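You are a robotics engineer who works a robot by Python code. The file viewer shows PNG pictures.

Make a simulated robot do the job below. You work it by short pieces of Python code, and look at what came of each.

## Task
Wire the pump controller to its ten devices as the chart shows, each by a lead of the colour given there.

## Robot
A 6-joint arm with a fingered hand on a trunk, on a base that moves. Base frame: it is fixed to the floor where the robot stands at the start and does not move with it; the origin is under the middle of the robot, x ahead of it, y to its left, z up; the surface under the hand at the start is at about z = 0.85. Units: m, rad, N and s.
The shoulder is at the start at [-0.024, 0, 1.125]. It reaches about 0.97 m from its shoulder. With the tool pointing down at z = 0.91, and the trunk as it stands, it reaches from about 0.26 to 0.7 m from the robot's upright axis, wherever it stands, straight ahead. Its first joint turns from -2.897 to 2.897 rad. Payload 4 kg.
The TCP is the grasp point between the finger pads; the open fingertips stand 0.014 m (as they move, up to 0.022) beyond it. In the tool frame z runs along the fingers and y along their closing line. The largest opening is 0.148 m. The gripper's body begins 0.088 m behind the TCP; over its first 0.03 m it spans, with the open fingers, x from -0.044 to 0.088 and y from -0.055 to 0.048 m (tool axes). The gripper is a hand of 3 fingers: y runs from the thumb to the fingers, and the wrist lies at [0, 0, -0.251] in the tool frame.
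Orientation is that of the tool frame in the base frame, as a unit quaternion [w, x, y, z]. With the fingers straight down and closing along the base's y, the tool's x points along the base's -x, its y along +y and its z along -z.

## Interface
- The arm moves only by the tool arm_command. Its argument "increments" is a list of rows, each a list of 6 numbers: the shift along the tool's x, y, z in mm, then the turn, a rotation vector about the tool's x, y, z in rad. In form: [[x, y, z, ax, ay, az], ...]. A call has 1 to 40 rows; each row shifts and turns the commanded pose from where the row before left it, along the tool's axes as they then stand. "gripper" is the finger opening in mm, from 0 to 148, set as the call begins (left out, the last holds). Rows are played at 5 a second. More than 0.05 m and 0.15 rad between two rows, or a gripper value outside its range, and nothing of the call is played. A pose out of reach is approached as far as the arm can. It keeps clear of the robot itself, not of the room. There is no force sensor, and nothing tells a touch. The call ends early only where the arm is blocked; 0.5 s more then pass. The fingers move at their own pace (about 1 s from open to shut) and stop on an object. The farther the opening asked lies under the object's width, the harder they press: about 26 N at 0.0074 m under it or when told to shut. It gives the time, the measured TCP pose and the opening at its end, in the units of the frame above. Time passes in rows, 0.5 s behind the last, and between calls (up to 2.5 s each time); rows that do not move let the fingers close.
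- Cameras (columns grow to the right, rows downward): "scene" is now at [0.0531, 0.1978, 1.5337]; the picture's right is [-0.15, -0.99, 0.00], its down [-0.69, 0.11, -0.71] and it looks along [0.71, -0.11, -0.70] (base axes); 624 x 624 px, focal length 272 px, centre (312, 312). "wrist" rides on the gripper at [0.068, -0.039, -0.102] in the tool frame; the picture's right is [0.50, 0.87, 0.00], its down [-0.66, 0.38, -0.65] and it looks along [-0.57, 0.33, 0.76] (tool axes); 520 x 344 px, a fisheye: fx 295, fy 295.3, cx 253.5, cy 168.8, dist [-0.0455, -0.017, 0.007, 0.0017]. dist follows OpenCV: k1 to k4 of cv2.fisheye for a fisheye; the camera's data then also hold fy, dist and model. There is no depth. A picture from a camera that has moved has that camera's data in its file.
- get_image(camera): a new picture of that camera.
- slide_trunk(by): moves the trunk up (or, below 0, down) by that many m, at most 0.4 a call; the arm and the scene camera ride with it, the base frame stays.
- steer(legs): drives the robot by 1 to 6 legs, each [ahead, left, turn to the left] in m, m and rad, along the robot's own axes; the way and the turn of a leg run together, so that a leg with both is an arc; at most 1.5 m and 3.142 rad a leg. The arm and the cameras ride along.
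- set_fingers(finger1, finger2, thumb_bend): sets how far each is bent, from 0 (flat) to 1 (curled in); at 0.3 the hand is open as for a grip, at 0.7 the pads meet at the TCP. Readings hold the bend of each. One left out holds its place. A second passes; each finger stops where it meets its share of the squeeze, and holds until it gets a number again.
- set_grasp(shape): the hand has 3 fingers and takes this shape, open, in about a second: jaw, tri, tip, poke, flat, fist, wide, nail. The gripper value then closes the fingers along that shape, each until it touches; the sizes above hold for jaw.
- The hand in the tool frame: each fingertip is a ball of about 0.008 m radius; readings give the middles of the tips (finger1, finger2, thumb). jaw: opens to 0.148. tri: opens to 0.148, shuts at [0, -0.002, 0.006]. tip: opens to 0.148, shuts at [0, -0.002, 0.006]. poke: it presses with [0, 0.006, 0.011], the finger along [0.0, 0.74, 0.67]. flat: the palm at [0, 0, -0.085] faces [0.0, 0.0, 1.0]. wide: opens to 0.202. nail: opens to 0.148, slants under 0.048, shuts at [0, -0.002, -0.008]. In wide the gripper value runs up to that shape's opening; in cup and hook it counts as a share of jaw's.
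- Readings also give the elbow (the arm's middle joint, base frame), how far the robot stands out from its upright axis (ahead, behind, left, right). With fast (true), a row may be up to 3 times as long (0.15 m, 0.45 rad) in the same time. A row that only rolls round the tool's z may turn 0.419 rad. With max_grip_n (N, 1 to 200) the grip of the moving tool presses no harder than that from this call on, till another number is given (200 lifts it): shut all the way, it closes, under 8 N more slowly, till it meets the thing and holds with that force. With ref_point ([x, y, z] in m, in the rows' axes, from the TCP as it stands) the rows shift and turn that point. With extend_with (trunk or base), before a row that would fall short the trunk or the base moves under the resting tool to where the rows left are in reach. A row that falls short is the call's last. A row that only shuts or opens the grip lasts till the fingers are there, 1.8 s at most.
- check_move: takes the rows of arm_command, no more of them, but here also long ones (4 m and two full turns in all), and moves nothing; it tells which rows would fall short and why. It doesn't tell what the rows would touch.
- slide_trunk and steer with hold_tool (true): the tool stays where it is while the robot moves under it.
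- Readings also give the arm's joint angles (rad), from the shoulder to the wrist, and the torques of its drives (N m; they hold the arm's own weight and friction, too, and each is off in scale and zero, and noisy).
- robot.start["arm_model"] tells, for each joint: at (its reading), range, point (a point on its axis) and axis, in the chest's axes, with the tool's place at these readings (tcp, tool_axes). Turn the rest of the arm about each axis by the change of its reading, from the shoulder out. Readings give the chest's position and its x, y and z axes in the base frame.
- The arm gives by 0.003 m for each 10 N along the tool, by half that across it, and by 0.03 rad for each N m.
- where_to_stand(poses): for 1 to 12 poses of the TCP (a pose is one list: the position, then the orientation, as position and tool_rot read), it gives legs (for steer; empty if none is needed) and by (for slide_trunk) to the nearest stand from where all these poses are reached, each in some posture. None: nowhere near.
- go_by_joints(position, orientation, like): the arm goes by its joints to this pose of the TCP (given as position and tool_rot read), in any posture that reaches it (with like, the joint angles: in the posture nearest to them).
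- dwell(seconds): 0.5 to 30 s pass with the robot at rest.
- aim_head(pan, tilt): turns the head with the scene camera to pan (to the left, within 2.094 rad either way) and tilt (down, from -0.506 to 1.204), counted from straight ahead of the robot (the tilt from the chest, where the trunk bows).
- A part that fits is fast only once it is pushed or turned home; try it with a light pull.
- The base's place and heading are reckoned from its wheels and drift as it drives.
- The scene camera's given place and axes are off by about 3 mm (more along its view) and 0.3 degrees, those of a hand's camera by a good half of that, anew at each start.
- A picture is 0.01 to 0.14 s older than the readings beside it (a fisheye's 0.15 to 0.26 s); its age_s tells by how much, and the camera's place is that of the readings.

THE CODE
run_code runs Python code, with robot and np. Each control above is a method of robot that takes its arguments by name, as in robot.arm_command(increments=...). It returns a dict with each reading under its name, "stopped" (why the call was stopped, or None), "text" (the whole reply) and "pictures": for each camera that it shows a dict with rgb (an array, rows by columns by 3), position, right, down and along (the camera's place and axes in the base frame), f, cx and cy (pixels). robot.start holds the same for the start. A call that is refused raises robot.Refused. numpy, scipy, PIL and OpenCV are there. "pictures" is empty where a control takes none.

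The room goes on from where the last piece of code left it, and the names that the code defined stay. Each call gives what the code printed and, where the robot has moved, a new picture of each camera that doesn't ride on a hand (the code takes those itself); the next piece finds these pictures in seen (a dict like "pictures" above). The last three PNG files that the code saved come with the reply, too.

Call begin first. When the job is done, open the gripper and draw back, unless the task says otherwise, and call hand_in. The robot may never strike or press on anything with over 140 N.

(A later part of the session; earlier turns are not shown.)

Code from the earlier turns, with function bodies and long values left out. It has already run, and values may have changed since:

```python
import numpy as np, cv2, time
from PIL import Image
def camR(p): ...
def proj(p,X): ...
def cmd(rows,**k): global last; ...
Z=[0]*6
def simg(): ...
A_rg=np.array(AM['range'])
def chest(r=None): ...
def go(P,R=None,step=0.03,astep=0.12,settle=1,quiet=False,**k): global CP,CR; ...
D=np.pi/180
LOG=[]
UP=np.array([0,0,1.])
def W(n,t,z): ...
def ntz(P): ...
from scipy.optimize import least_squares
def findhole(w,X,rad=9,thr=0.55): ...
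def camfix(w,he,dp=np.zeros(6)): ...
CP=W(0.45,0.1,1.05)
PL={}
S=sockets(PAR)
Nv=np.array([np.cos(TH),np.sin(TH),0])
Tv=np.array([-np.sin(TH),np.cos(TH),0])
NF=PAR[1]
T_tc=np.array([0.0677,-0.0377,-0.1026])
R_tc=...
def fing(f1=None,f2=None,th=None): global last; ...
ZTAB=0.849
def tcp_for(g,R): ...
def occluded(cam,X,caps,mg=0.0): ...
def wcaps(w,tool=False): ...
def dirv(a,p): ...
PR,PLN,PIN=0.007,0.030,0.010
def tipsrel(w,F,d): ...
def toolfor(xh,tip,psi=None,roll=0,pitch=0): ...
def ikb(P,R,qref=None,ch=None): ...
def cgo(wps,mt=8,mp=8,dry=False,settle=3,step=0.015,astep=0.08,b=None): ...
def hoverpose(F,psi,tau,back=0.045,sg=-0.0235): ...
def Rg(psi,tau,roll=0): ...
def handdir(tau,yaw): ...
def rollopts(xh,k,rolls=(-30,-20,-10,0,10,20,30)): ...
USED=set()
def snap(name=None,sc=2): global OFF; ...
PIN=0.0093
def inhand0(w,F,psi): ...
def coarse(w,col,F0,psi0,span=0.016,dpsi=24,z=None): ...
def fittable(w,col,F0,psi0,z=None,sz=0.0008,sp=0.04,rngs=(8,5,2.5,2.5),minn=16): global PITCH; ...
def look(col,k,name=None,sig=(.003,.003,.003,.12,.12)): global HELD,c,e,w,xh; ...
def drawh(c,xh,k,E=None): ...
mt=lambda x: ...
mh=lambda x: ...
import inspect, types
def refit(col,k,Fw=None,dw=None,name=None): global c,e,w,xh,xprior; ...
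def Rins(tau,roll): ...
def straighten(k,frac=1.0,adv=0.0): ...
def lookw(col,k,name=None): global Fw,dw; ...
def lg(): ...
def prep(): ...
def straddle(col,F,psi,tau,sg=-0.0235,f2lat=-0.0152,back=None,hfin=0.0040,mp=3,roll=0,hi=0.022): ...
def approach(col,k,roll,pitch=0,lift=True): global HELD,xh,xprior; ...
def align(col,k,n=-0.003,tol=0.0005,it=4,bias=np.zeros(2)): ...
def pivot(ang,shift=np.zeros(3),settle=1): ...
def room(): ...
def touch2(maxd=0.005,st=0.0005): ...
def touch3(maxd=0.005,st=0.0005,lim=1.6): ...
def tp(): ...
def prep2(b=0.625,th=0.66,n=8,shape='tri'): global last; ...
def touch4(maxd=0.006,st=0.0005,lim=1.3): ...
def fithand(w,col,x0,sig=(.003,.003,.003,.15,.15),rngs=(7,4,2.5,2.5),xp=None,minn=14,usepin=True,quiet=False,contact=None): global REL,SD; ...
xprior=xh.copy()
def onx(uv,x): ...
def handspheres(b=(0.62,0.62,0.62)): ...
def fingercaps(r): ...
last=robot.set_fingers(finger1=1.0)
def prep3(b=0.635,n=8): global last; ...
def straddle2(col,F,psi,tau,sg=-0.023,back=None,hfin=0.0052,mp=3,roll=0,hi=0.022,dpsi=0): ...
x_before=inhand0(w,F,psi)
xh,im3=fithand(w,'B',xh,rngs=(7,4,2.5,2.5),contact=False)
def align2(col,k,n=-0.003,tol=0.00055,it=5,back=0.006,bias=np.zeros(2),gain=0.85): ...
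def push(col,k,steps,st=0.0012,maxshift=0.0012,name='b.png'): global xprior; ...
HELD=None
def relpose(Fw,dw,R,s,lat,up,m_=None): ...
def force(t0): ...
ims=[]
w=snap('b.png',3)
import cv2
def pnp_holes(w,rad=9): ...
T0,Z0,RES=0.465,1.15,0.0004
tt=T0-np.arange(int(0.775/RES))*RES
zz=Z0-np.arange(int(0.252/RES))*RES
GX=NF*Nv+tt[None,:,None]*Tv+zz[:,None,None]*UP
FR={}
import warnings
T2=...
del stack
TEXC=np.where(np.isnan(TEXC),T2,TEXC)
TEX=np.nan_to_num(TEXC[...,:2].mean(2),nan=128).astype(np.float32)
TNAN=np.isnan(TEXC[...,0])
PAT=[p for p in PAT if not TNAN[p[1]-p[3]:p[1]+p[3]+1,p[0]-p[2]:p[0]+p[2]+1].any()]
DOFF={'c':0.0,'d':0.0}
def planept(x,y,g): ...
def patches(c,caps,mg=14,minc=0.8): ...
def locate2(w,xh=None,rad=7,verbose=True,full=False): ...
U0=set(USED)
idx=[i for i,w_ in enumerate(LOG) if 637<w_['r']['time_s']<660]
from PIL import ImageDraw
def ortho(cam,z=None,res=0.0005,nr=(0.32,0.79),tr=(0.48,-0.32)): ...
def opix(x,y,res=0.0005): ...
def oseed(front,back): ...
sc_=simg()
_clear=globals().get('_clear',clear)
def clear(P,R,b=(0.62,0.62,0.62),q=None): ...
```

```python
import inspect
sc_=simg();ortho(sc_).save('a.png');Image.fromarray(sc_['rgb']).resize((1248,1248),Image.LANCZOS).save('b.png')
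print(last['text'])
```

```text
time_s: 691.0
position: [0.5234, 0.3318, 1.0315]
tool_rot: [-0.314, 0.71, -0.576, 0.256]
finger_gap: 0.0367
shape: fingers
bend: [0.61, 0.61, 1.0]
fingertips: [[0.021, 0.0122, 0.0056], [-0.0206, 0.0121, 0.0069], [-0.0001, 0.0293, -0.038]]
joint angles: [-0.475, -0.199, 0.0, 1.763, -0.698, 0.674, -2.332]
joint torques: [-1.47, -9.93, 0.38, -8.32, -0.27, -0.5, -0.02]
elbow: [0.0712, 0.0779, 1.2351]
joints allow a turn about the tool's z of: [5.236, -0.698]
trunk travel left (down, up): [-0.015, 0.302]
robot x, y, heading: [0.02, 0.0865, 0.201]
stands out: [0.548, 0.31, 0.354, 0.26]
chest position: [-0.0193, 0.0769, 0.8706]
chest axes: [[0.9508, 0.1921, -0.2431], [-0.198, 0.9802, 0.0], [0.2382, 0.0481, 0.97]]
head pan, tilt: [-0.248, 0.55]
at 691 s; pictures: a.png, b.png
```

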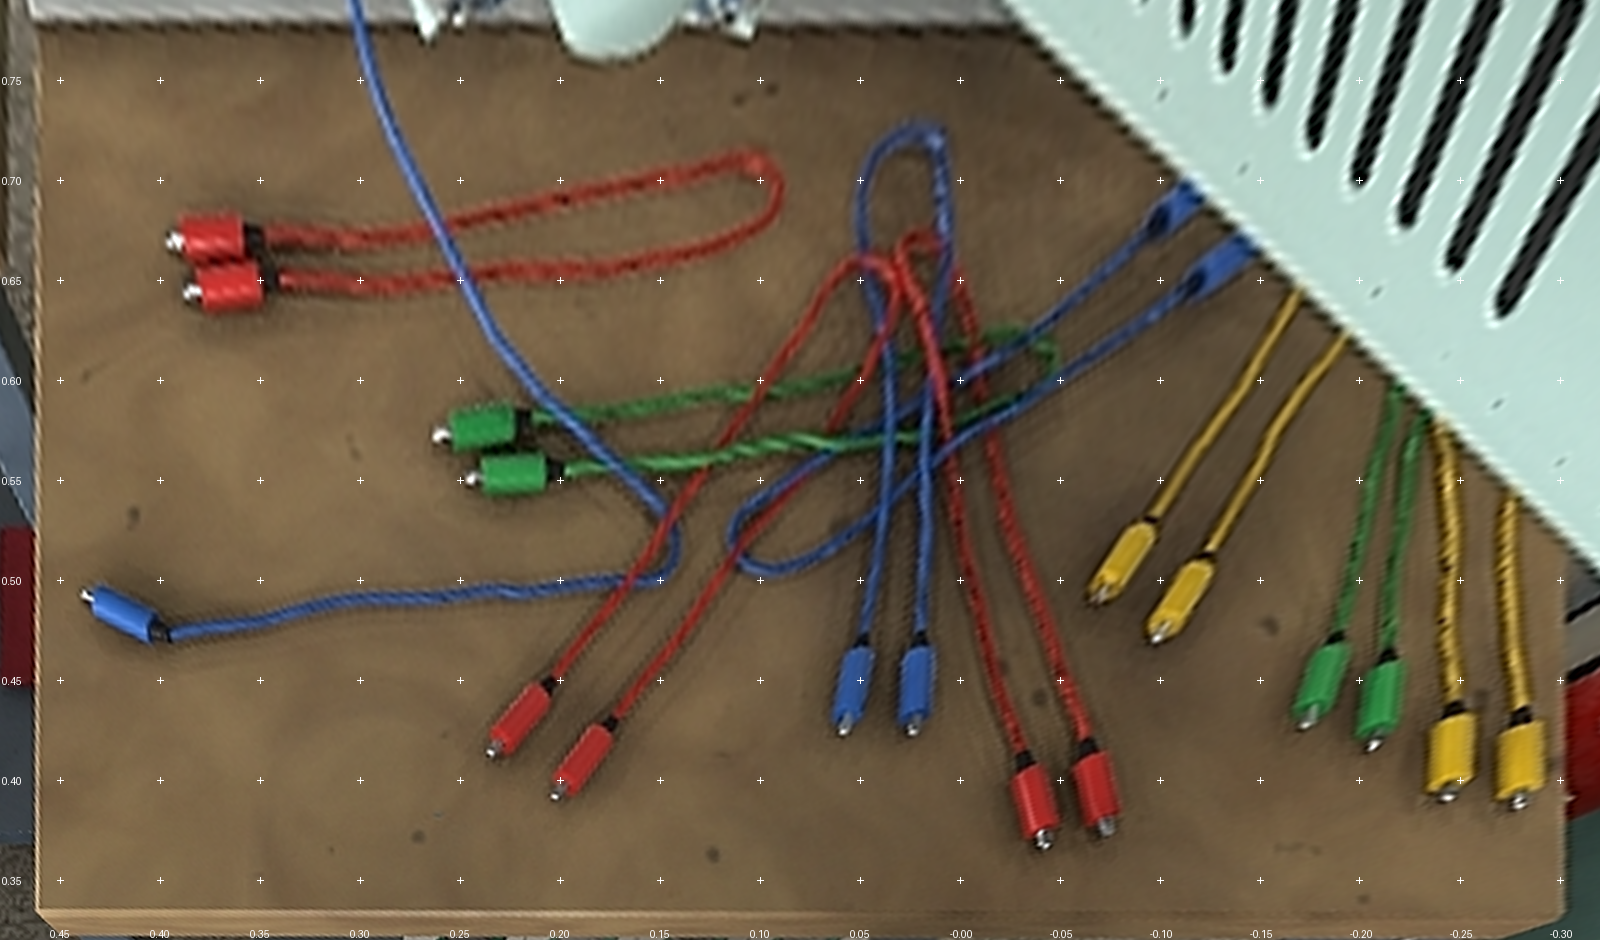

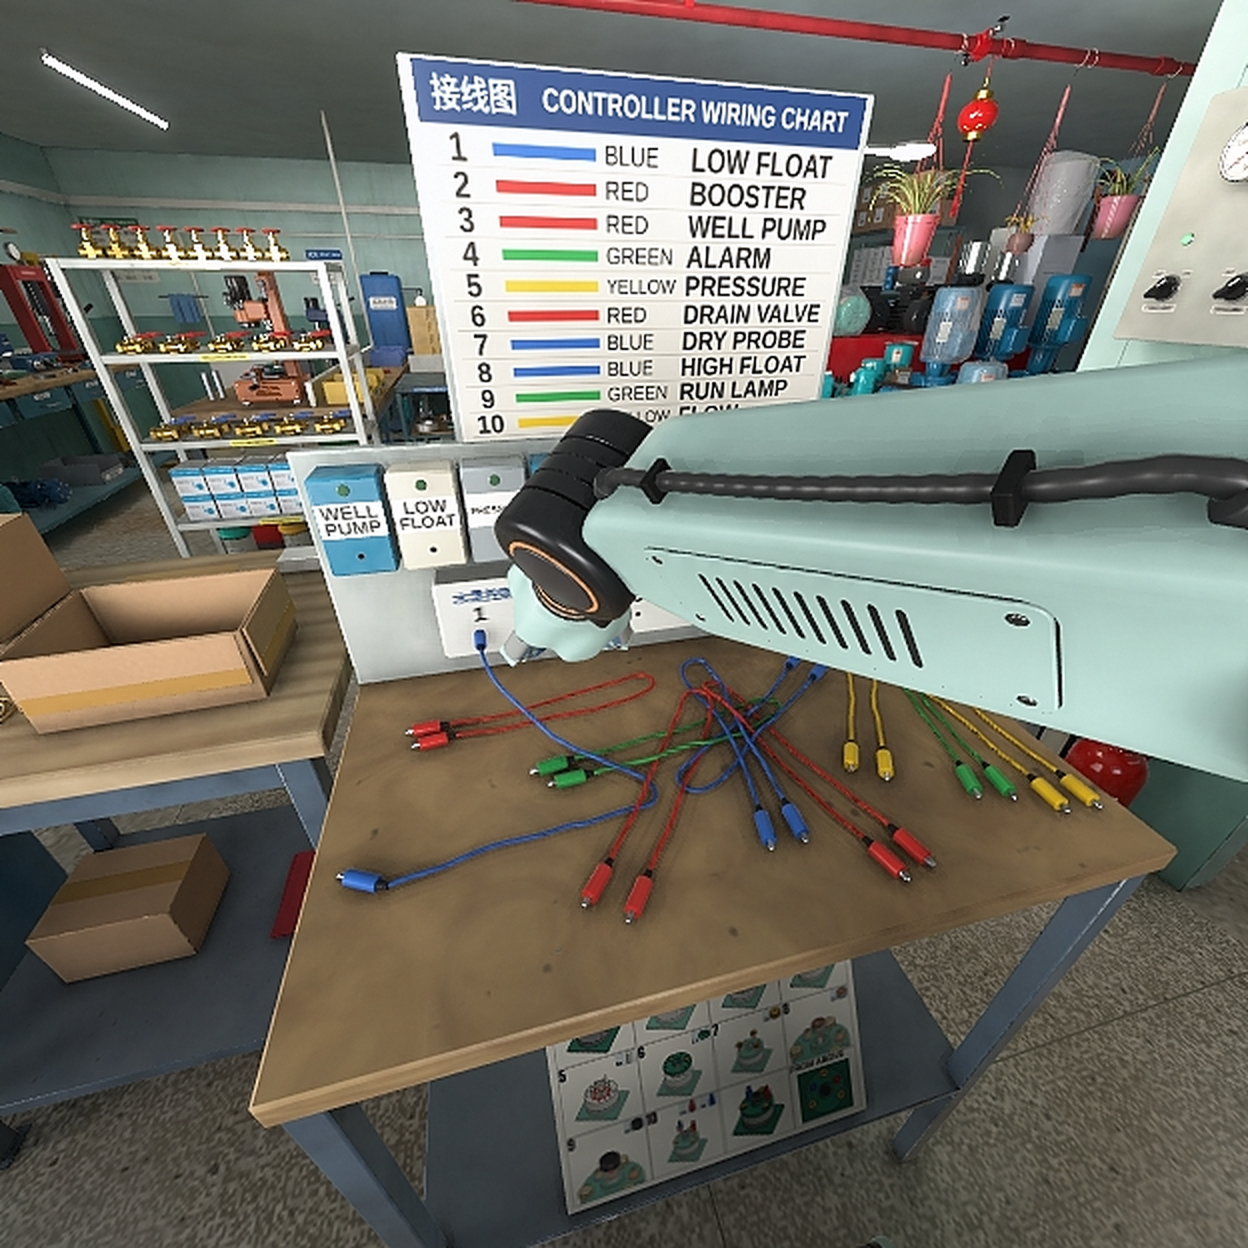

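```python
PX={'B1b':((95,600),(155,627)),'R1a':((182,238),(243,236)),'R1b':((203,290),(263,283)),'G1a':((453,431),(515,424)),'G1b':((484,476),(546,472)),
'R2a':((500,745),(543,693)),'R2b':((563,786),(604,731)),'B2a':((847,716),(860,650)),'B2b':((913,716),(920,650)),'R3a':((1041,828),(1027,767)),'R3b':((1102,815),(1091,755)),
'B3a':((1200,190),(1160,222)),'B3b':((1248,243),(1203,278)),'Y1a':((1107,585),(1144,527)),'Y1b':((1165,624),(1200,565)),'G2a':((1312,706),(1334,647)),'G2b':((1375,729),(1385,664)),'Y2a':((1448,785),(1453,720)),'Y2b':((1520,790),(1521,725))}
ch0=chest()
for nme,(a,b) in PX.items():
    F,psi=oseed(a,b);o=[]
    for dz in(0,0.15):
        for tau in(38,):
            R=Rg(psi,tau*D);P=tcp_for(F-0.024*dirv(psi,0)+0.004*UP,R);q,er=ikb(P,R,ch=(ch0[0]+dz*UP,ch0[1]))
            o.append('j5 %.2f j6 %.2f j7 %.2f e%.3f'%(q[4],q[5],q[6],er))
    print(nme,np.round(ntz(F),3),'%.0f'%(psi/D%360),o,clear(P,R,(0.635,0.635,1.0)))
print(A_rg)
```

```text
B1b [0.489 0.431 0.856] 77 ['j5 0.54 j6 0.54 j7 2.07 e0.000', 'j5 1.29 j6 0.31 j7 1.24 e0.000'] (np.float64(5.7), 'dip', np.float64(146.0), 'cam-plug0')
R1a [0.671 0.389 0.856] 103 ['j5 0.61 j6 1.37 j7 1.66 e0.000', 'j5 0.68 j6 1.11 j7 1.43 e0.000'] (np.float64(5.7), 'dip', np.float64(-34.7), 'cam')
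R1b [0.645 0.378 0.856] 108 ['j5 0.62 j6 1.39 j7 1.55 e0.000', 'j5 0.69 j6 1.13 j7 1.33 e0.000'] (np.float64(5.7), 'dip', np.float64(-13.0), 'cam')
G1a [0.575 0.253 0.856] 108 ['j5 0.68 j6 1.35 j7 1.25 e0.000', 'j5 0.76 j6 1.09 j7 1.02 e0.000'] (np.float64(5.7), 'dip', np.float64(57.6), 'cam')
G1b [0.552 0.237 0.856] 105 ['j5 0.70 j6 1.30 j7 1.22 e0.000', 'j5 0.80 j6 1.04 j7 0.97 e0.000'] (np.float64(5.7), 'dip', np.float64(82.6), 'cam')
R2a [0.419 0.229 0.856] 152 ['j5 0.43 j6 1.63 j7 0.69 e0.000', 'j5 0.44 j6 1.32 j7 0.54 e0.000'] (np.float64(5.7), 'dip', np.float64(114.8), 'wrist')
R2b [0.399 0.197 0.856] 155 ['j5 0.39 j6 1.65 j7 0.59 e0.000', 'j5 0.40 j6 1.32 j7 0.46 e0.000'] (np.float64(5.7), 'dip', np.float64(129.6), 'wrist')
B2a [0.434 0.056 0.856] 180 ['j5 0.08 j6 1.89 j7 0.08 e0.000', 'j5 0.08 j6 1.56 j7 0.06 e0.000'] (np.float64(5.7), 'dip', np.float64(63.0), 'wrist')
B2b [0.434 0.023 0.856] 185 ['j5 0.01 j6 1.90 j7 -0.04 e0.000', 'j5 0.01 j6 1.57 j7 -0.04 e0.000'] (np.float64(5.7), 'dip', np.float64(60.9), 'wrist')
R3a [ 0.377 -0.04   0.856] 204 ['j5 -0.21 j6 1.74 j7 -0.38 e0.000', 'j5 -0.20 j6 1.40 j7 -0.30 e0.000'] (np.float64(5.7), 'dip', np.float64(121.3), 'wrist')
R3b [ 0.383 -0.071  0.856] 202 ['j5 -0.21 j6 1.76 j7 -0.42 e0.000', 'j5 -0.20 j6 1.43 j7 -0.33 e0.000'] (np.float64(5.7), 'dip', np.float64(113.6), 'wrist')
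B3a [ 0.696 -0.122  0.856] 320 ['j5 -0.61 j6 0.78 j7 -2.01 e0.000', 'j5 -0.91 j6 0.54 j7 -1.63 e0.000'] (np.float64(5.7), 'dip', np.float64(31.8), 'dip')
B3b [ 0.669 -0.145  0.856] 319 ['j5 -0.61 j6 0.73 j7 -2.02 e0.000', 'j5 -0.96 j6 0.49 j7 -1.59 e0.000'] (np.float64(5.7), 'dip', np.float64(58.6), 'dip')
Y1a [ 0.499 -0.075  0.856] 159 ['j5 0.21 j6 2.01 j7 0.18 e0.054', 'j5 0.19 j6 1.80 j7 0.13 e0.000'] (np.float64(5.7), 'dip', np.float64(21.7), 'wrist')
Y1b [ 0.48  -0.104  0.856] 161 ['j5 0.16 j6 2.01 j7 0.08 e0.045', 'j5 0.15 j6 1.79 j7 0.05 e0.000'] (np.float64(5.7), 'dip', np.float64(38.2), 'wrist')
G2a [ 0.438 -0.176  0.856] 171 ['j5 -0.01 j6 2.01 j7 -0.23 e0.030', 'j5 0.00 j6 1.76 j7 -0.20 e0.000'] (np.float64(5.7), 'dip', np.float64(66.9), 'wrist')
G2b [ 0.427 -0.208  0.856] 183 ['j5 -0.15 j6 2.01 j7 -0.45 e0.010', 'j5 -0.12 j6 1.71 j7 -0.37 e0.000'] (np.float64(5.7), 'dip', np.float64(68.6), 'wrist')
Y2a [ 0.399 -0.244  0.856] 187 ['j5 -0.21 j6 1.95 j7 -0.58 e0.000', 'j5 -0.18 j6 1.64 j7 -0.48 e0.000'] (np.float64(5.7), 'dip', np.float64(95.2), 'wrist')
Y2b [ 0.396 -0.28   0.856] 191 ['j5 -0.26 j6 1.96 j7 -0.69 e0.000', 'j5 -0.23 j6 1.65 j7 -0.57 e0.000'] (np.float64(5.7), 'dip', np.float64(97.3), 'wrist')
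[[-2.8623  2.8623]
 [-1.4661  2.0595]
 [ 0.      0.    ]
 [ 0.0349  2.5656]
 [-2.8623  2.8623]
 [-2.0071  2.0071]
 [-3.002   3.002 ]]
at 691 s; pictures: none, as the robot has not moved
```

```python
def hover(col,F,psi,tau,flip=False,back=0.045,via=None,span=0.016,mp=6):
    global w,HELD
    HELD=None
    P,R=hoverpose(F,psi,tau,back=back) if not flip else hoverpose(F-0.04*dirv(psi,0),psi+np.pi,tau,back=back)
    wps=[] if via is None else list(via)
    cgo(wps+[(P,R)],mt=6,mp=mp,settle=2,step=0.02,astep=0.1)
    w=snap('b.png',3);F,psi=coarse(w,col,F,psi,span=span);F,psi,im=fittable(w,col,F,psi);Image.fromarray(im).save('a.png')
    return F,psi
def pinch(col,F,psi,tau,n=10,lift=0.015,**k):
    global w,xh,x_before,HELD,xprior
    F,psi,o,ims=straddle2(col,F,psi,tau,sg=-0.024,**k)
    fing(0.65,0.65,None);cmd([Z]);r=touch4(lim=1.8)
    go(CP+0.0008*UP,settle=1,quiet=True,max_grip_n=n)
    w=snap();F,psi,im=fittable(w,col,F,psi,rngs=(5,2.5,2.5));tipsrel(w,F,dirv(psi,0));ims.append(im)
    x_before=inhand0(w,F,psi);fing(0.68,0.68,None)
    go(CP+lift*UP,step=0.004,settle=2,quiet=True);w=snap('b.png',3)
    xh,im=fithand(w,col,x_before,xp=x_before);ims.append(im);HELD=xh;xprior=xh.copy();lg()
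    h=max(i.shape[0] for i in ims);Image.fromarray(np.hstack([cv2.resize(i,(h*i.shape[1]//i.shape[0],h)) for i in ims[-3:]])).save('a.png')
    return F,psi
cmd([Z],max_grip_n=8);fing(0.635,0.635,None);cmd([Z]*3);lg()
F,psi=oseed(*PX['R2a'])
F,psi=hover('R',F,psi,40*D)
```

```text
bend [0.63, 0.63, 1.0] gap 0.0365 tips [[18.7, 10.3, 5.4], [-19.0, 9.8, 6.4], [-0.5, 28.9, -39.4]] 
   693.2 [0.63, 0.63, 1.0] [[18.7, 10.3, 5.4], [-19.0, 9.8, 6.4], [-0.5, 28.9, -39.4]] [-1.14, -10.67, 0.29, -8.18, -0.32, -0.49, 0.02]
cgo True 43 rows dip 0 err 0.0000 jump 0.09 table 33.3 tip panel 84.6 wrist j6 0.69..1.76 qend [-0.09  0.28  0.    1.37  0.46  1.76  0.75]
at ntz [0.4599 0.2222 0.9032] err [-0.1 -1.1  0.7] [-4.6 -3.3  8.7] j [-0.087, 0.278, 0.0, 1.368, 0.449, 1.765, 0.745]
coarse 1.00 moved 2.1 mm
fit ntz [0.4198 0.2301 0.8555] psi 151.7 pitch -0.3 {0: (45, 0.1), 1: (13, 0.02), 3: (9, 0.12), 4: (6, 0.5)}
at 703 s; pictures: scene, b.png, a.png
```

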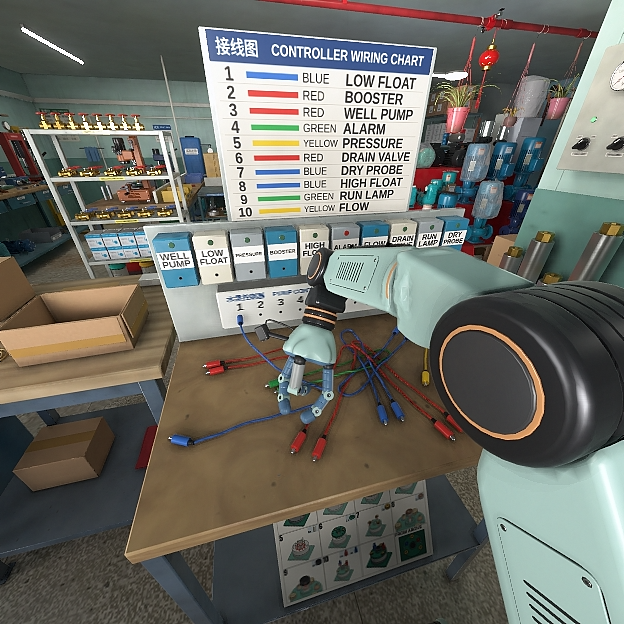

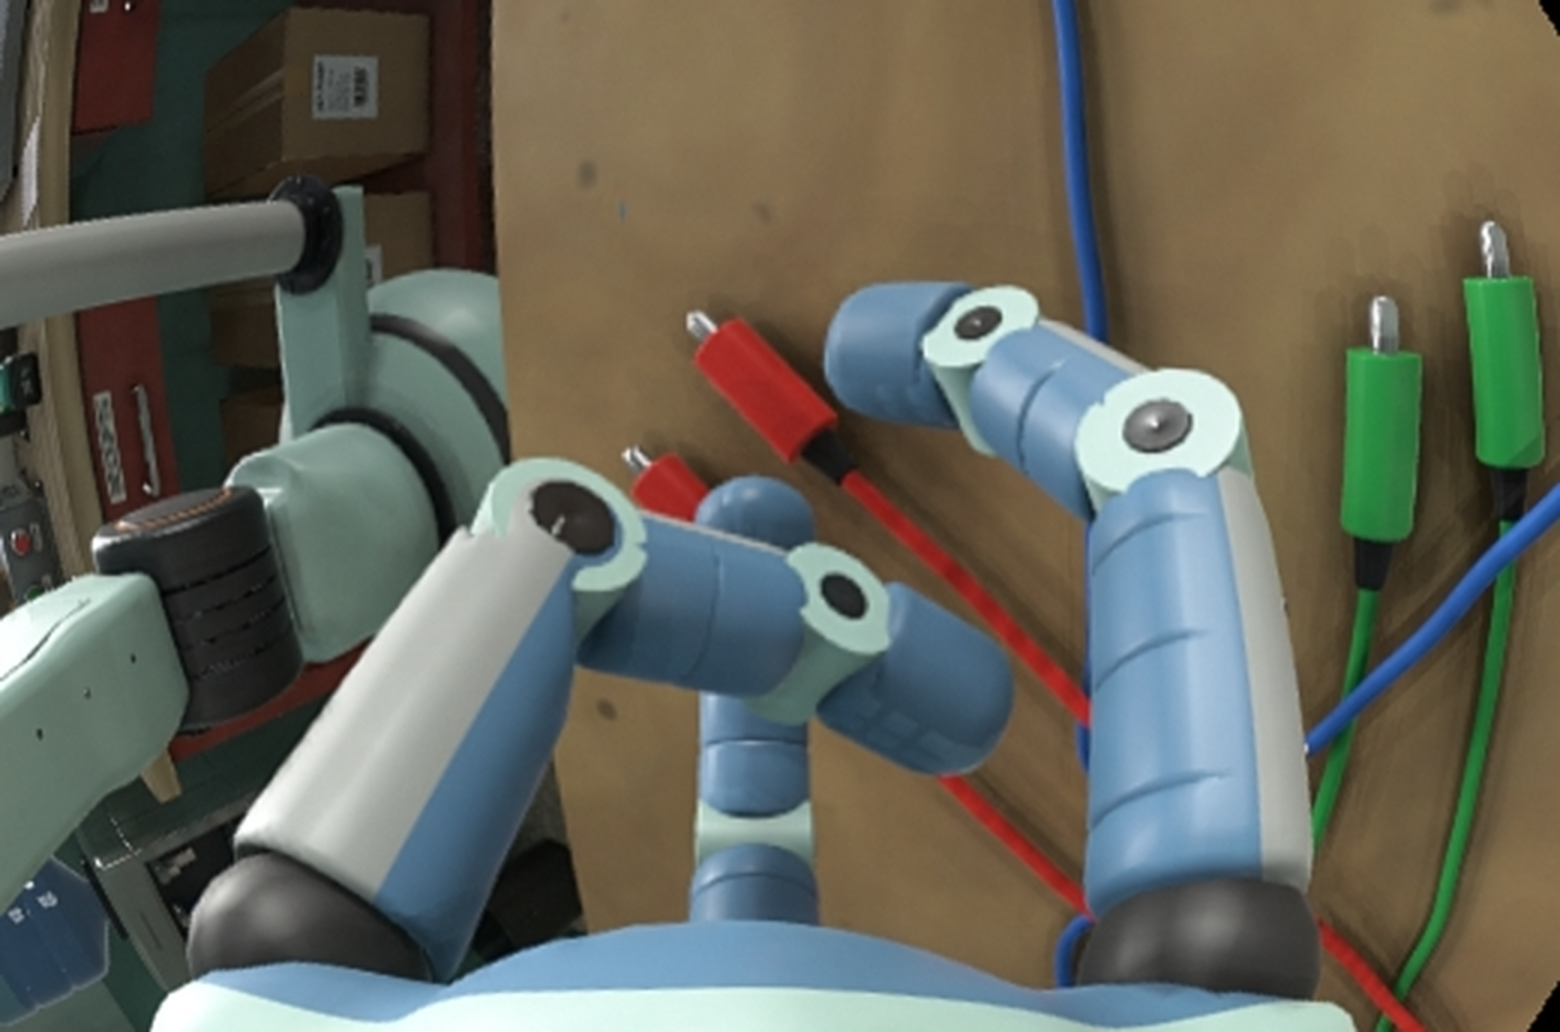

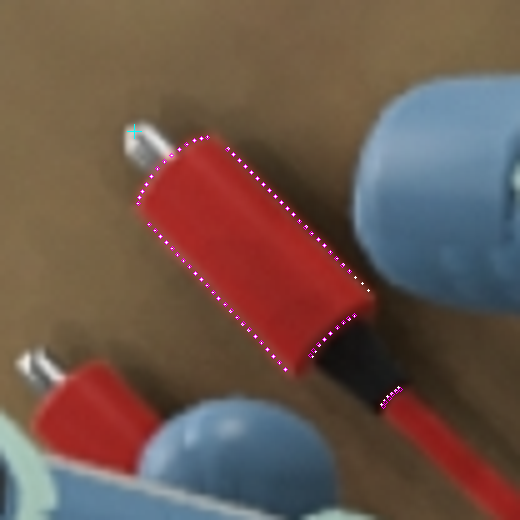

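```python
F,psi=pinch('R',F,psi,40*D)
```

```text
cgo True 3 rows dip 0 err 0.0000 jump 0.05 table 19.4 tip panel 93.0 wrist j6 1.69..1.74 qend [-0.08  0.22  0.    1.51  0.45  1.69  0.71]
at ntz [0.4332 0.2173 0.8889] err [-2.  -0.7  0.7] [-2.4 -2.4  1. ] j [-0.077, 0.215, 0.0, 1.515, 0.445, 1.691, 0.705]
fit ntz [0.4203 0.2308 0.8566] psi 151.8 pitch -0.1 {0: (30, 0.1), 1: (13, -0.06), 3: (5, 0.11), 4: (6, 0.2)}
tips rel plug (along,left,up) f1,f2,th [[-24.9, -16.7, 16.6], [-24.2, 21.3, 16.9], [-67.9, 2.3, 39.3]]
fit ntz [0.42   0.2303 0.8562] psi 152.3 pitch -0.4 {0: (34, 0.17), 1: (13, -0.06), 3: (9, 0.08), 4: (6, 0.26)}
tips rel plug (along,left,up) f1,f2,th [[-25.5, -19.7, 9.9], [-24.4, 18.3, 10.1], [-68.2, -0.2, 32.5]]
fit ntz [0.4203 0.2308 0.8554] psi 151.6 pitch -0.0 {0: (37, 0.21), 1: (13, -0.07), 3: (9, 0.32), 4: (6, 0.39)}
tips rel plug (along,left,up) f1,f2,th [[-24.0, -19.2, 4.5], [-23.8, 17.0, 4.2], [-67.0, -0.1, 27.1]]
tq [-1.08, -16.67, -0.04, -6.15, 0.52, 0.37, -0.01] j [-0.082, 0.232, 0.0, 1.539, 0.443, 1.649, 0.691]
bend [0.65, 0.65, 1.0] gap 0.0362 tips [[14.5, 8.2, 5.8], [-14.2, 8.3, 4.4], [-0.5, 28.9, -39.4]] 
  down 0.5 dtq [ 0.21 -0.42  0.02] dz -0.1 [0 0 0]
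  down 1.0 dtq [ 0.37  0.37 -0.07] dz -1.2 [0 0 0]
  down 1.5 dtq [-0.07 -0.03 -0.05] dz -1.2 [0 0 0]
  down 2.0 dtq [ 0.08  0.56 -0.11] dz -1.7 [1 0 0]
  down 2.5 dtq [ 1.08  1.   -0.43] dz -1.1 [1 1 0]
fit ntz [0.4199 0.2303 0.8565] psi 153.5 pitch 0.6 {0: (31, 0.11), 1: (13, -0.11), 3: (9, -0.02), 4: (5, 0.17)}
tips rel plug (along,left,up) f1,f2,th [[-21.8, -14.3, 2.6], [-21.8, 15.8, 3.5], [-66.1, 2.4, 24.9]]
bend [0.66, 0.66, 1.0] gap 0.0375 tips [[11.8, 7.3, 6.6], [-13.4, 7.2, 6.0], [-0.5, 28.9, -39.4]] 
hand tip [ -1.  -13.4  31.1] tau 39.7 yaw -1.1 r 6.87 n [24, 13, 7, 6, 9] sd 0.5 maxres 0.19 rel [[-22.5, -12.2, 5.6], [-22.2, 12.2, 3.1], [-68.3, 1.0, 27.1]]
   715.9 [0.66, 0.65, 1.0] [[11.8, 7.3, 6.6], [-12.6, 9.0, 8.4], [-0.5, 28.9, -39.4]] [-0.89, -16.9, 0.26, -6.84, 0.58, 0.58, 0.02]
at 716 s; pictures: scene, b.png, a.png
```

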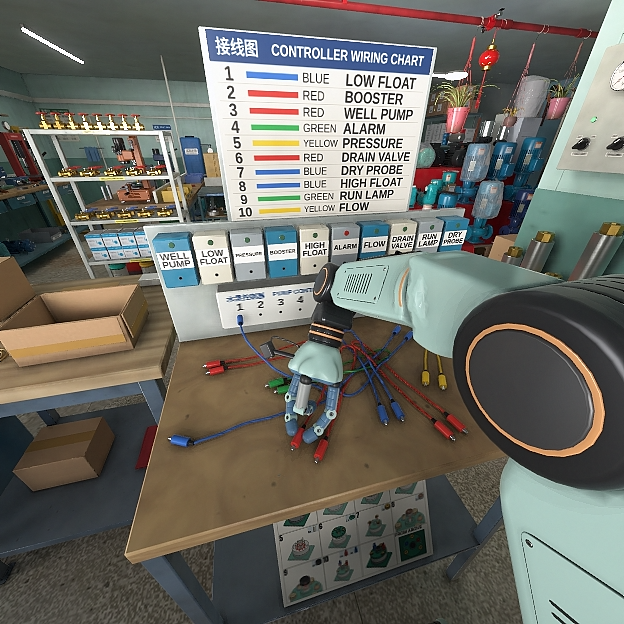

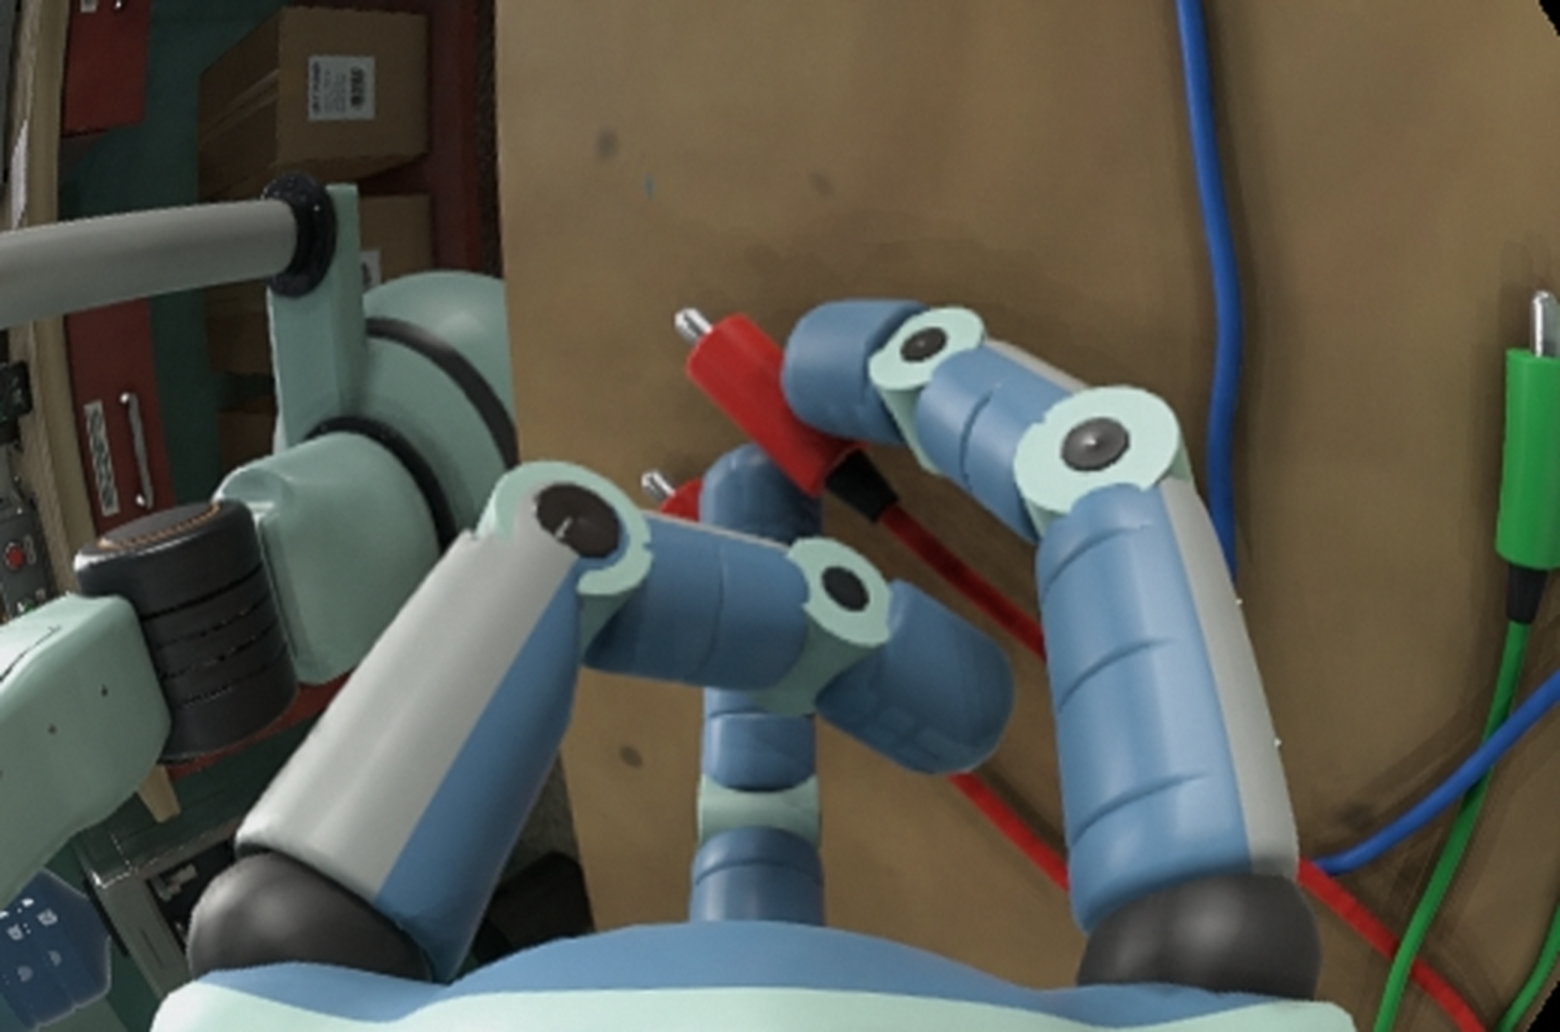

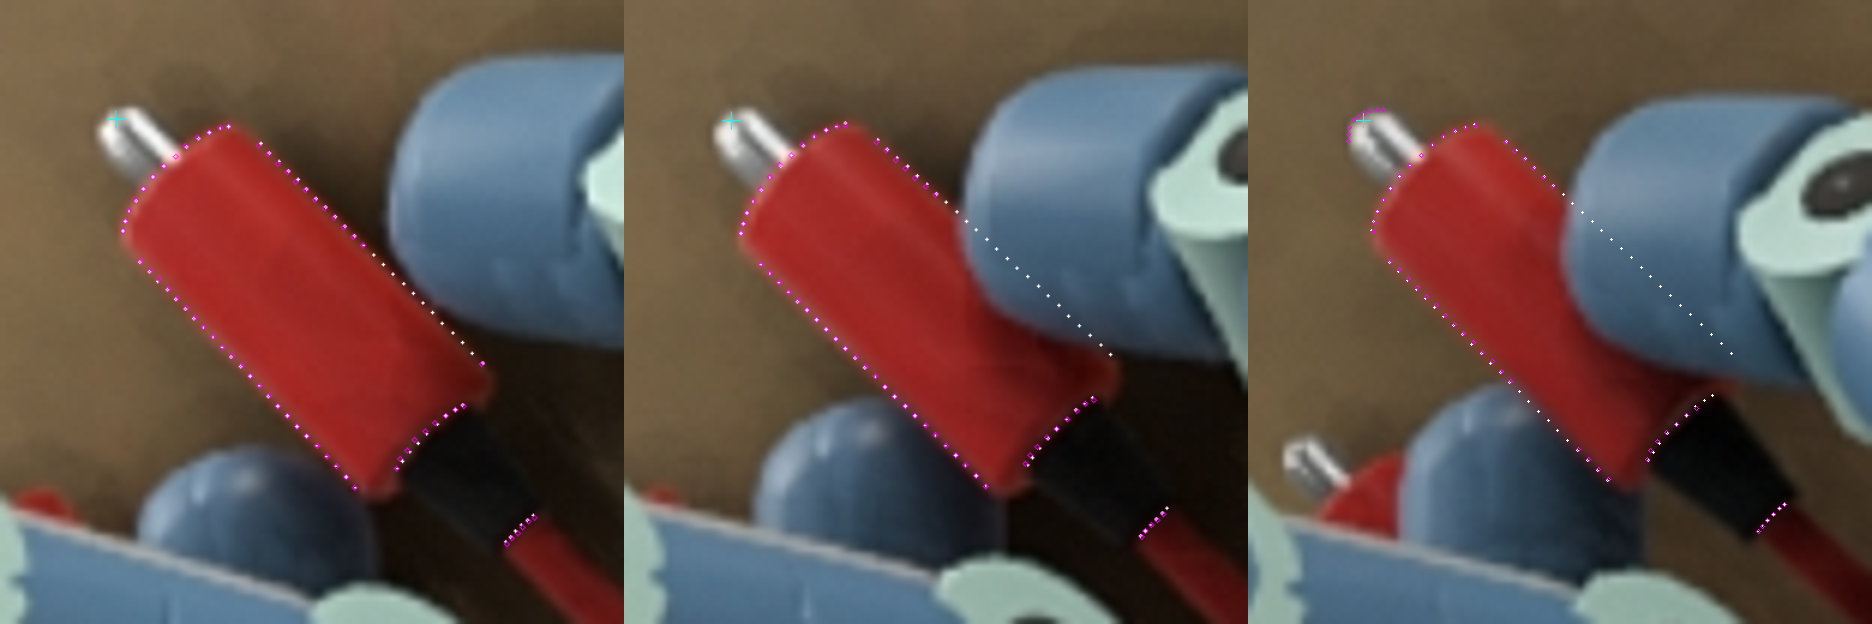

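```python
for k in(1,2): rollopts(xh,k,(-20,-10,0,10,20,30,40))
for k in(1,2):
    for roll in(-10,0,15,30):
        P,R=toolfor(xh,S[k]+0.009*Nv,roll=roll*D);print(k,roll,clear(P,R,last['bend']))
```

```text
1 -20: j5 -0.84 j6 0.99/0.97 j7 -2.46 e0.000
   -10: j5 -0.67 j6 0.87/0.84 j7 -2.49 e0.000
   0: j5 -0.46 j6 0.75/0.71 j7 -2.55 e0.000
   10: j5 -0.21 j6 0.65/0.59 j7 -2.67 e0.000
   20: j5 0.12 j6 0.56/0.50 j7 -2.88 e0.000
   30: j5 0.52 j6 0.53/0.47 j7 3.00 e0.034
   40: j5 0.91 j6 0.55/0.51 j7 2.86 e0.000
2 -20: j5 -0.81 j6 0.91/0.89 j7 -2.51 e0.000
   -10: j5 -0.61 j6 0.80/0.77 j7 -2.57 e0.000
   0: j5 -0.36 j6 0.70/0.65 j7 -2.68 e0.000
   10: j5 -0.07 j6 0.62/0.56 j7 -2.85 e0.000
   20: j5 0.29 j6 0.58/0.52 j7 -3.00 e0.018
   30: j5 0.66 j6 0.59/0.54 j7 2.96 e0.000
   40: j5 0.99 j6 0.64/0.61 j7 2.74 e0.000
1 -10 (np.float64(80.3), 'dip', np.float64(5.1), 'dip-plug0')
1 0 (np.float64(85.1), 'dip', np.float64(8.1), 'dip-plug0')
1 15 (np.float64(78.4), 'dip', np.float64(12.4), 'tpip')
1 30 (np.float64(71.0), 'dip', np.float64(12.4), 'tpip')
2 -10 (np.float64(80.3), 'dip', np.float64(12.4), 'tpip')
2 0 (np.float64(85.1), 'dip', np.float64(12.4), 'tpip')
2 15 (np.float64(78.4), 'dip', np.float64(12.4), 'tpip')
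2 30 (np.float64(71.0), 'dip', np.float64(12.4), 'tpip')
at 716 s; pictures: none, as the robot has not moved
```

```python
k=1;ROLL=43*D;col='R'
rollopts(xh,k,(40,43,46))
go(CP+0.035*UP,step=0.008,settle=1,quiet=True)
P,R=toolfor(xh,S[k]-0.06*Nv+0.01*UP,roll=ROLL)
cgo([(P,R)],mt=3,mp=6,settle=2,step=0.012,astep=0.06)
im=look(col,k,'b.png');Image.fromarray(im).save('a.png')
```

```text
1 40: j5 0.91 j6 0.55/0.51 j7 2.86 e0.000
   43: j5 1.02 j6 0.57/0.54 j7 2.78 e0.000
   46: j5 1.13 j6 0.59/0.57 j7 2.71 e0.000
cgo True 46 rows dip 0 err 0.0000 jump 0.06 table 47.0 plug panel 57.0 tip-plug0 j6 0.53..1.74 qend [-0.08  0.02  0.    1.76  1.11  0.53  2.69]
at ntz [0.6459 0.241  0.9567] err [-1.  -0.   1.9] [-2.6 -5.1  3.9] j [-0.084, 0.014, 0.0, 1.761, 1.105, 0.529, 2.683]
hand tip [ -4.4 -12.5  31.1] tau 35.8 yaw -8.6 r 6.85 n [24, 13, 4, 6] sd 0.6 maxres 0.17 rel [[-23.2, -11.4, 8.3], [-21.3, 11.6, 5.2], [-65.3, 7.4, 32.9]]
marks 11 holes [1, 11, 12] shift [ 0.2 -2.7  0. ] res med 0.11 holes [0.23 0.02 0.19]
tip-socket (n,t,z) mm [-61.2   0.4  14. ] axis yaw 3.2 pitch 8.1
   tq [-1.27, -15.72, 0.51, -7.73, 0.61, -0.19, -0.04] tool-cmd [-0.6 -2.6  2.1]
at 728 s; pictures: scene, b.png, a.png
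```

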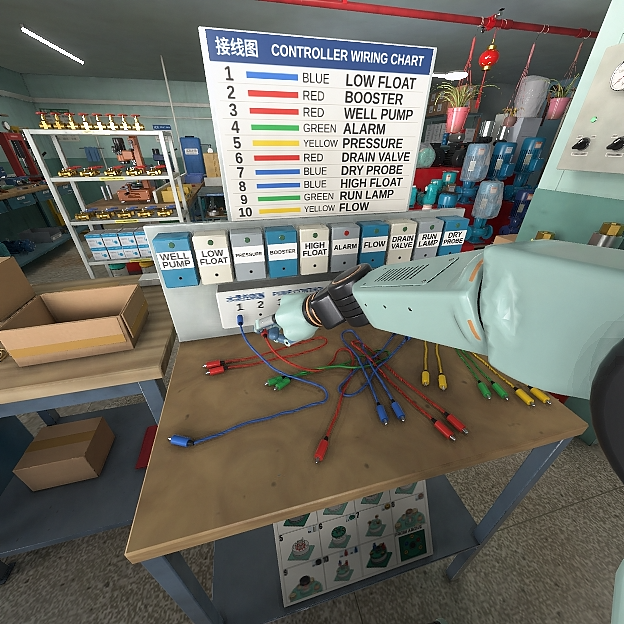

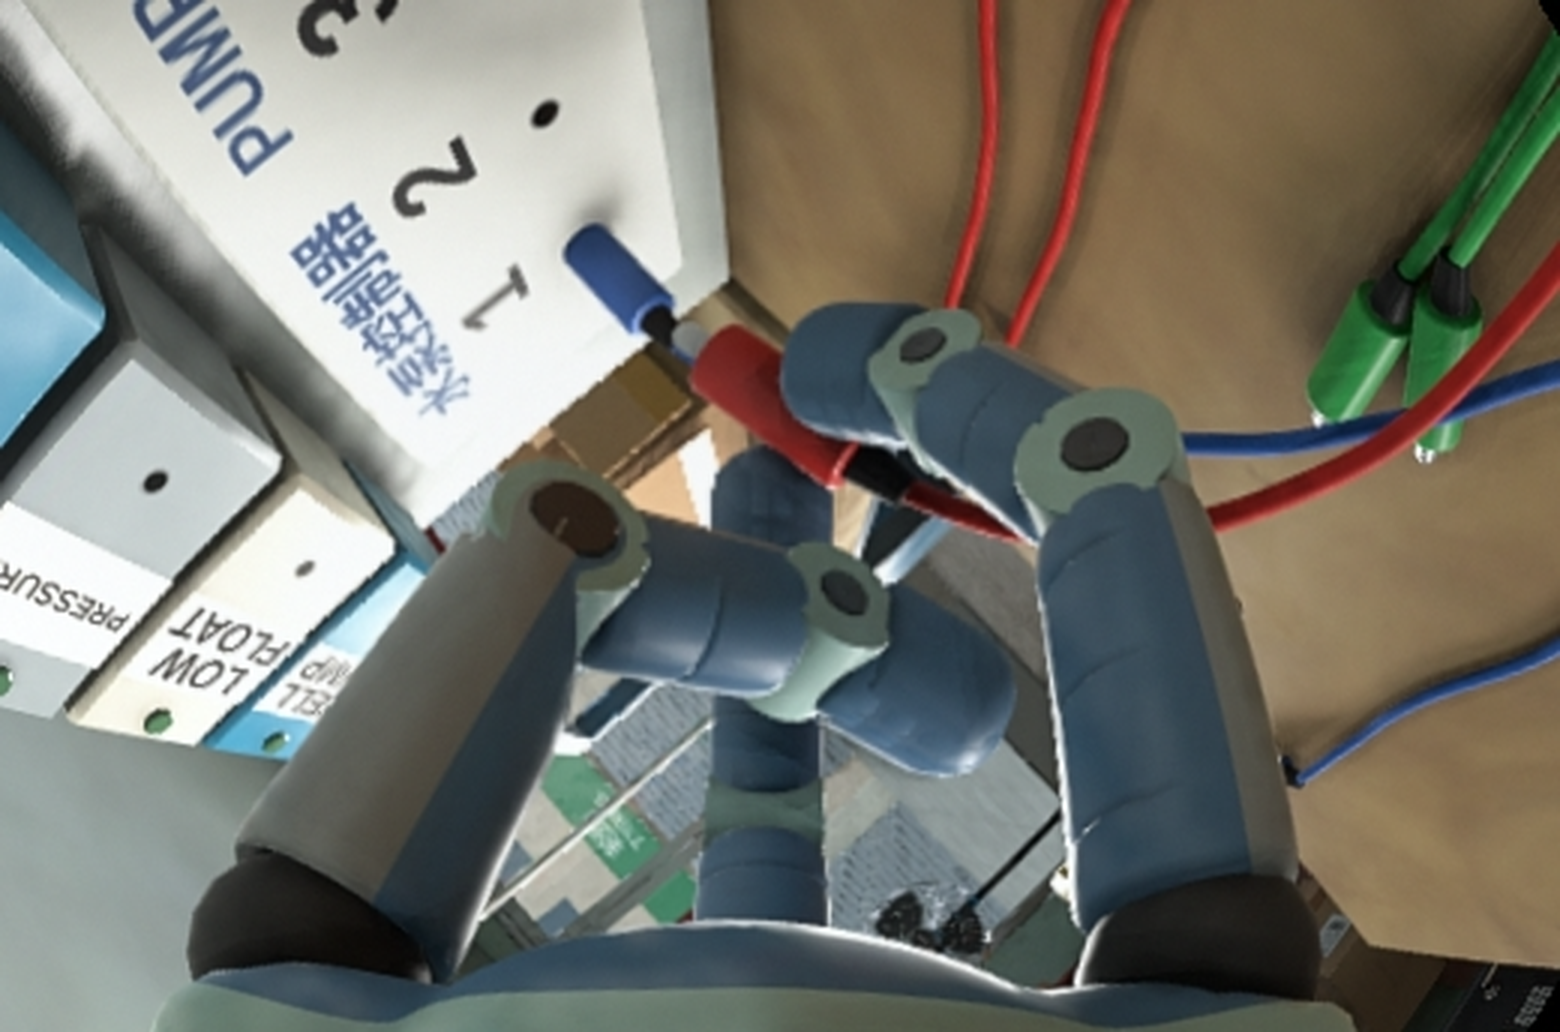

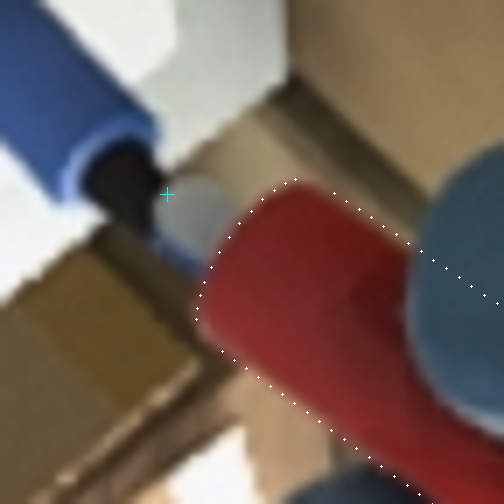

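```python
ims=approach(col,k,ROLL,lift=False);ims+=align2(col,k)
Image.fromarray(np.hstack(ims[-3:])).save('a.png');Image.fromarray(w['rgb']).resize((1560,1032),Image.LANCZOS).save('b.png')
```

```text
cgo False 3 rows dip 0 err 0.0192 jump 0.14 table 70.3 dip panel 28.0 plug j6 0.55..0.62 qend [-0.09  0.14  0.    1.55  0.81  0.62  3.  ]
Traceback (most recent call last):
  File "code139", line 1, in <module>
    ims=approach(col,k,ROLL,lift=False);ims+=align2(col,k)
  File "code88", line 6, in approach
    cgo(wps+[(P,R)],mt=3,mp=6,settle=2,step=0.012,astep=0.06);lg()
    ~~~^^^^^^^^^^^^^^^^^^^^^^^^^^^^^^^^^^^^^^^^^^^^^^^^^^^^^^
  File "code30", line 42, in cgo
    if not ok: raise RuntimeError('plan rejected')
               ^^^^^^^^^^^^^^^^^^^^^^^^^^^^^^^^^^^
RuntimeError: plan rejected
at 728 s; pictures: none, as the robot has not moved
```

```python
rollopts(xh,k,(45,50,55,60,65))
for roll in(50,55,60):
    P,R=toolfor(xh,S[k]+0.009*Nv,roll=roll*D);q,_=ikb(P,R);print(roll,clear(P,R,last['bend'],q))
```

```text
1 45: j5 0.83 j6 0.68/0.63 j7 3.00 e0.023
   50: j5 0.99 j6 0.70/0.67 j7 2.99 e0.000
   55: j5 1.14 j6 0.73/0.71 j7 2.90 e0.000
   60: j5 1.28 j6 0.78/0.76 j7 2.82 e0.000
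   65: j5 1.40 j6 0.82/0.82 j7 2.75 e0.000
50 (np.float64(67.1), 'dip', np.float64(7.5), 'tpip')
55 (np.float64(64.9), 'dip', np.float64(7.5), 'tpip')
60 (np.float64(62.2), 'pip', np.float64(7.5), 'tpip')
at 728 s; pictures: none, as the robot has not moved
```

```python
ROLL=58*D
ims=approach(col,k,ROLL,lift=False);ims+=align2(col,k)
Image.fromarray(np.hstack(ims[-3:])).save('a.png');Image.fromarray(w['rgb']).resize((1560,1032),Image.LANCZOS).save('b.png')
```

```text
cgo True 6 rows dip 0 err 0.0000 jump 0.04 table 63.5 dip panel 28.0 plug j6 0.56..0.74 qend [0.01 0.16 0.   1.63 1.29 0.74 2.76]
at ntz [0.68   0.2373 0.9441] err [-0.6  0.9  0.8] [-7.7  0.5  8.4] j [0.007, 0.162, 0.0, 1.62, 1.264, 0.747, 2.779]
   731.5 [0.68, 0.69, 1.0] [[10.9, 6.3, 6.1], [-6.2, 7.9, 5.6], [0.2, 27.1, -43.5]] [-0.56, -17.59, 0.29, -7.49, 0.72, 0.02, -0.02]
hand tip [ -4.4 -12.5  31.1] tau 35.8 yaw -8.6 r 6.92 n [] sd 5.2 maxres 0 rel [[-22.5, -10.6, 9.3], [-21.5, 6.5, 8.7], [-66.3, 6.8, 37.3]]
Traceback (most recent call last):
  File "code141", line 2, in <module>
    ims=approach(col,k,ROLL,lift=False);ims+=align2(col,k)
  File "code88", line 7, in approach
    ims.append(look(col,k));xprior=xh.copy()
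               ~~~~^^^^^^^
  File "code62", line 5, in look
    w=snap(name,3);xh,im=fithand(w,col,xh,sig=sig,xp=xprior,rngs=(5,2.5,2.5));HELD=xh;c,ks=locate(w,xh);e=tiperr(c,xh,k);print('   tq',last['joint torques'],'tool-cmd',np.round(ntz(c['P']-CP)*1000,1));return drawh(c,xh,k)
                         ~~~~~~~^^^^^^^^^^^^^^^^^^^^^^^^^^^^^^^^^^^^^^^^^^^^^
  File "code106", line 13, in fithand
    Image.fromarray(im).save('a.png');Image.fromarray(w['rgb']).resize((1560,1032),Image.LANCZOS).save('b.png');raise RuntimeError('plug not seen in hand')
                                                                                                                ^^^^^^^^^^^^^^^^^^^^^^^^^^^^^^^^^^^^^^^^^^^
RuntimeError: plug not seen in hand
at 732 s; pictures: scene, a.png, b.png
```

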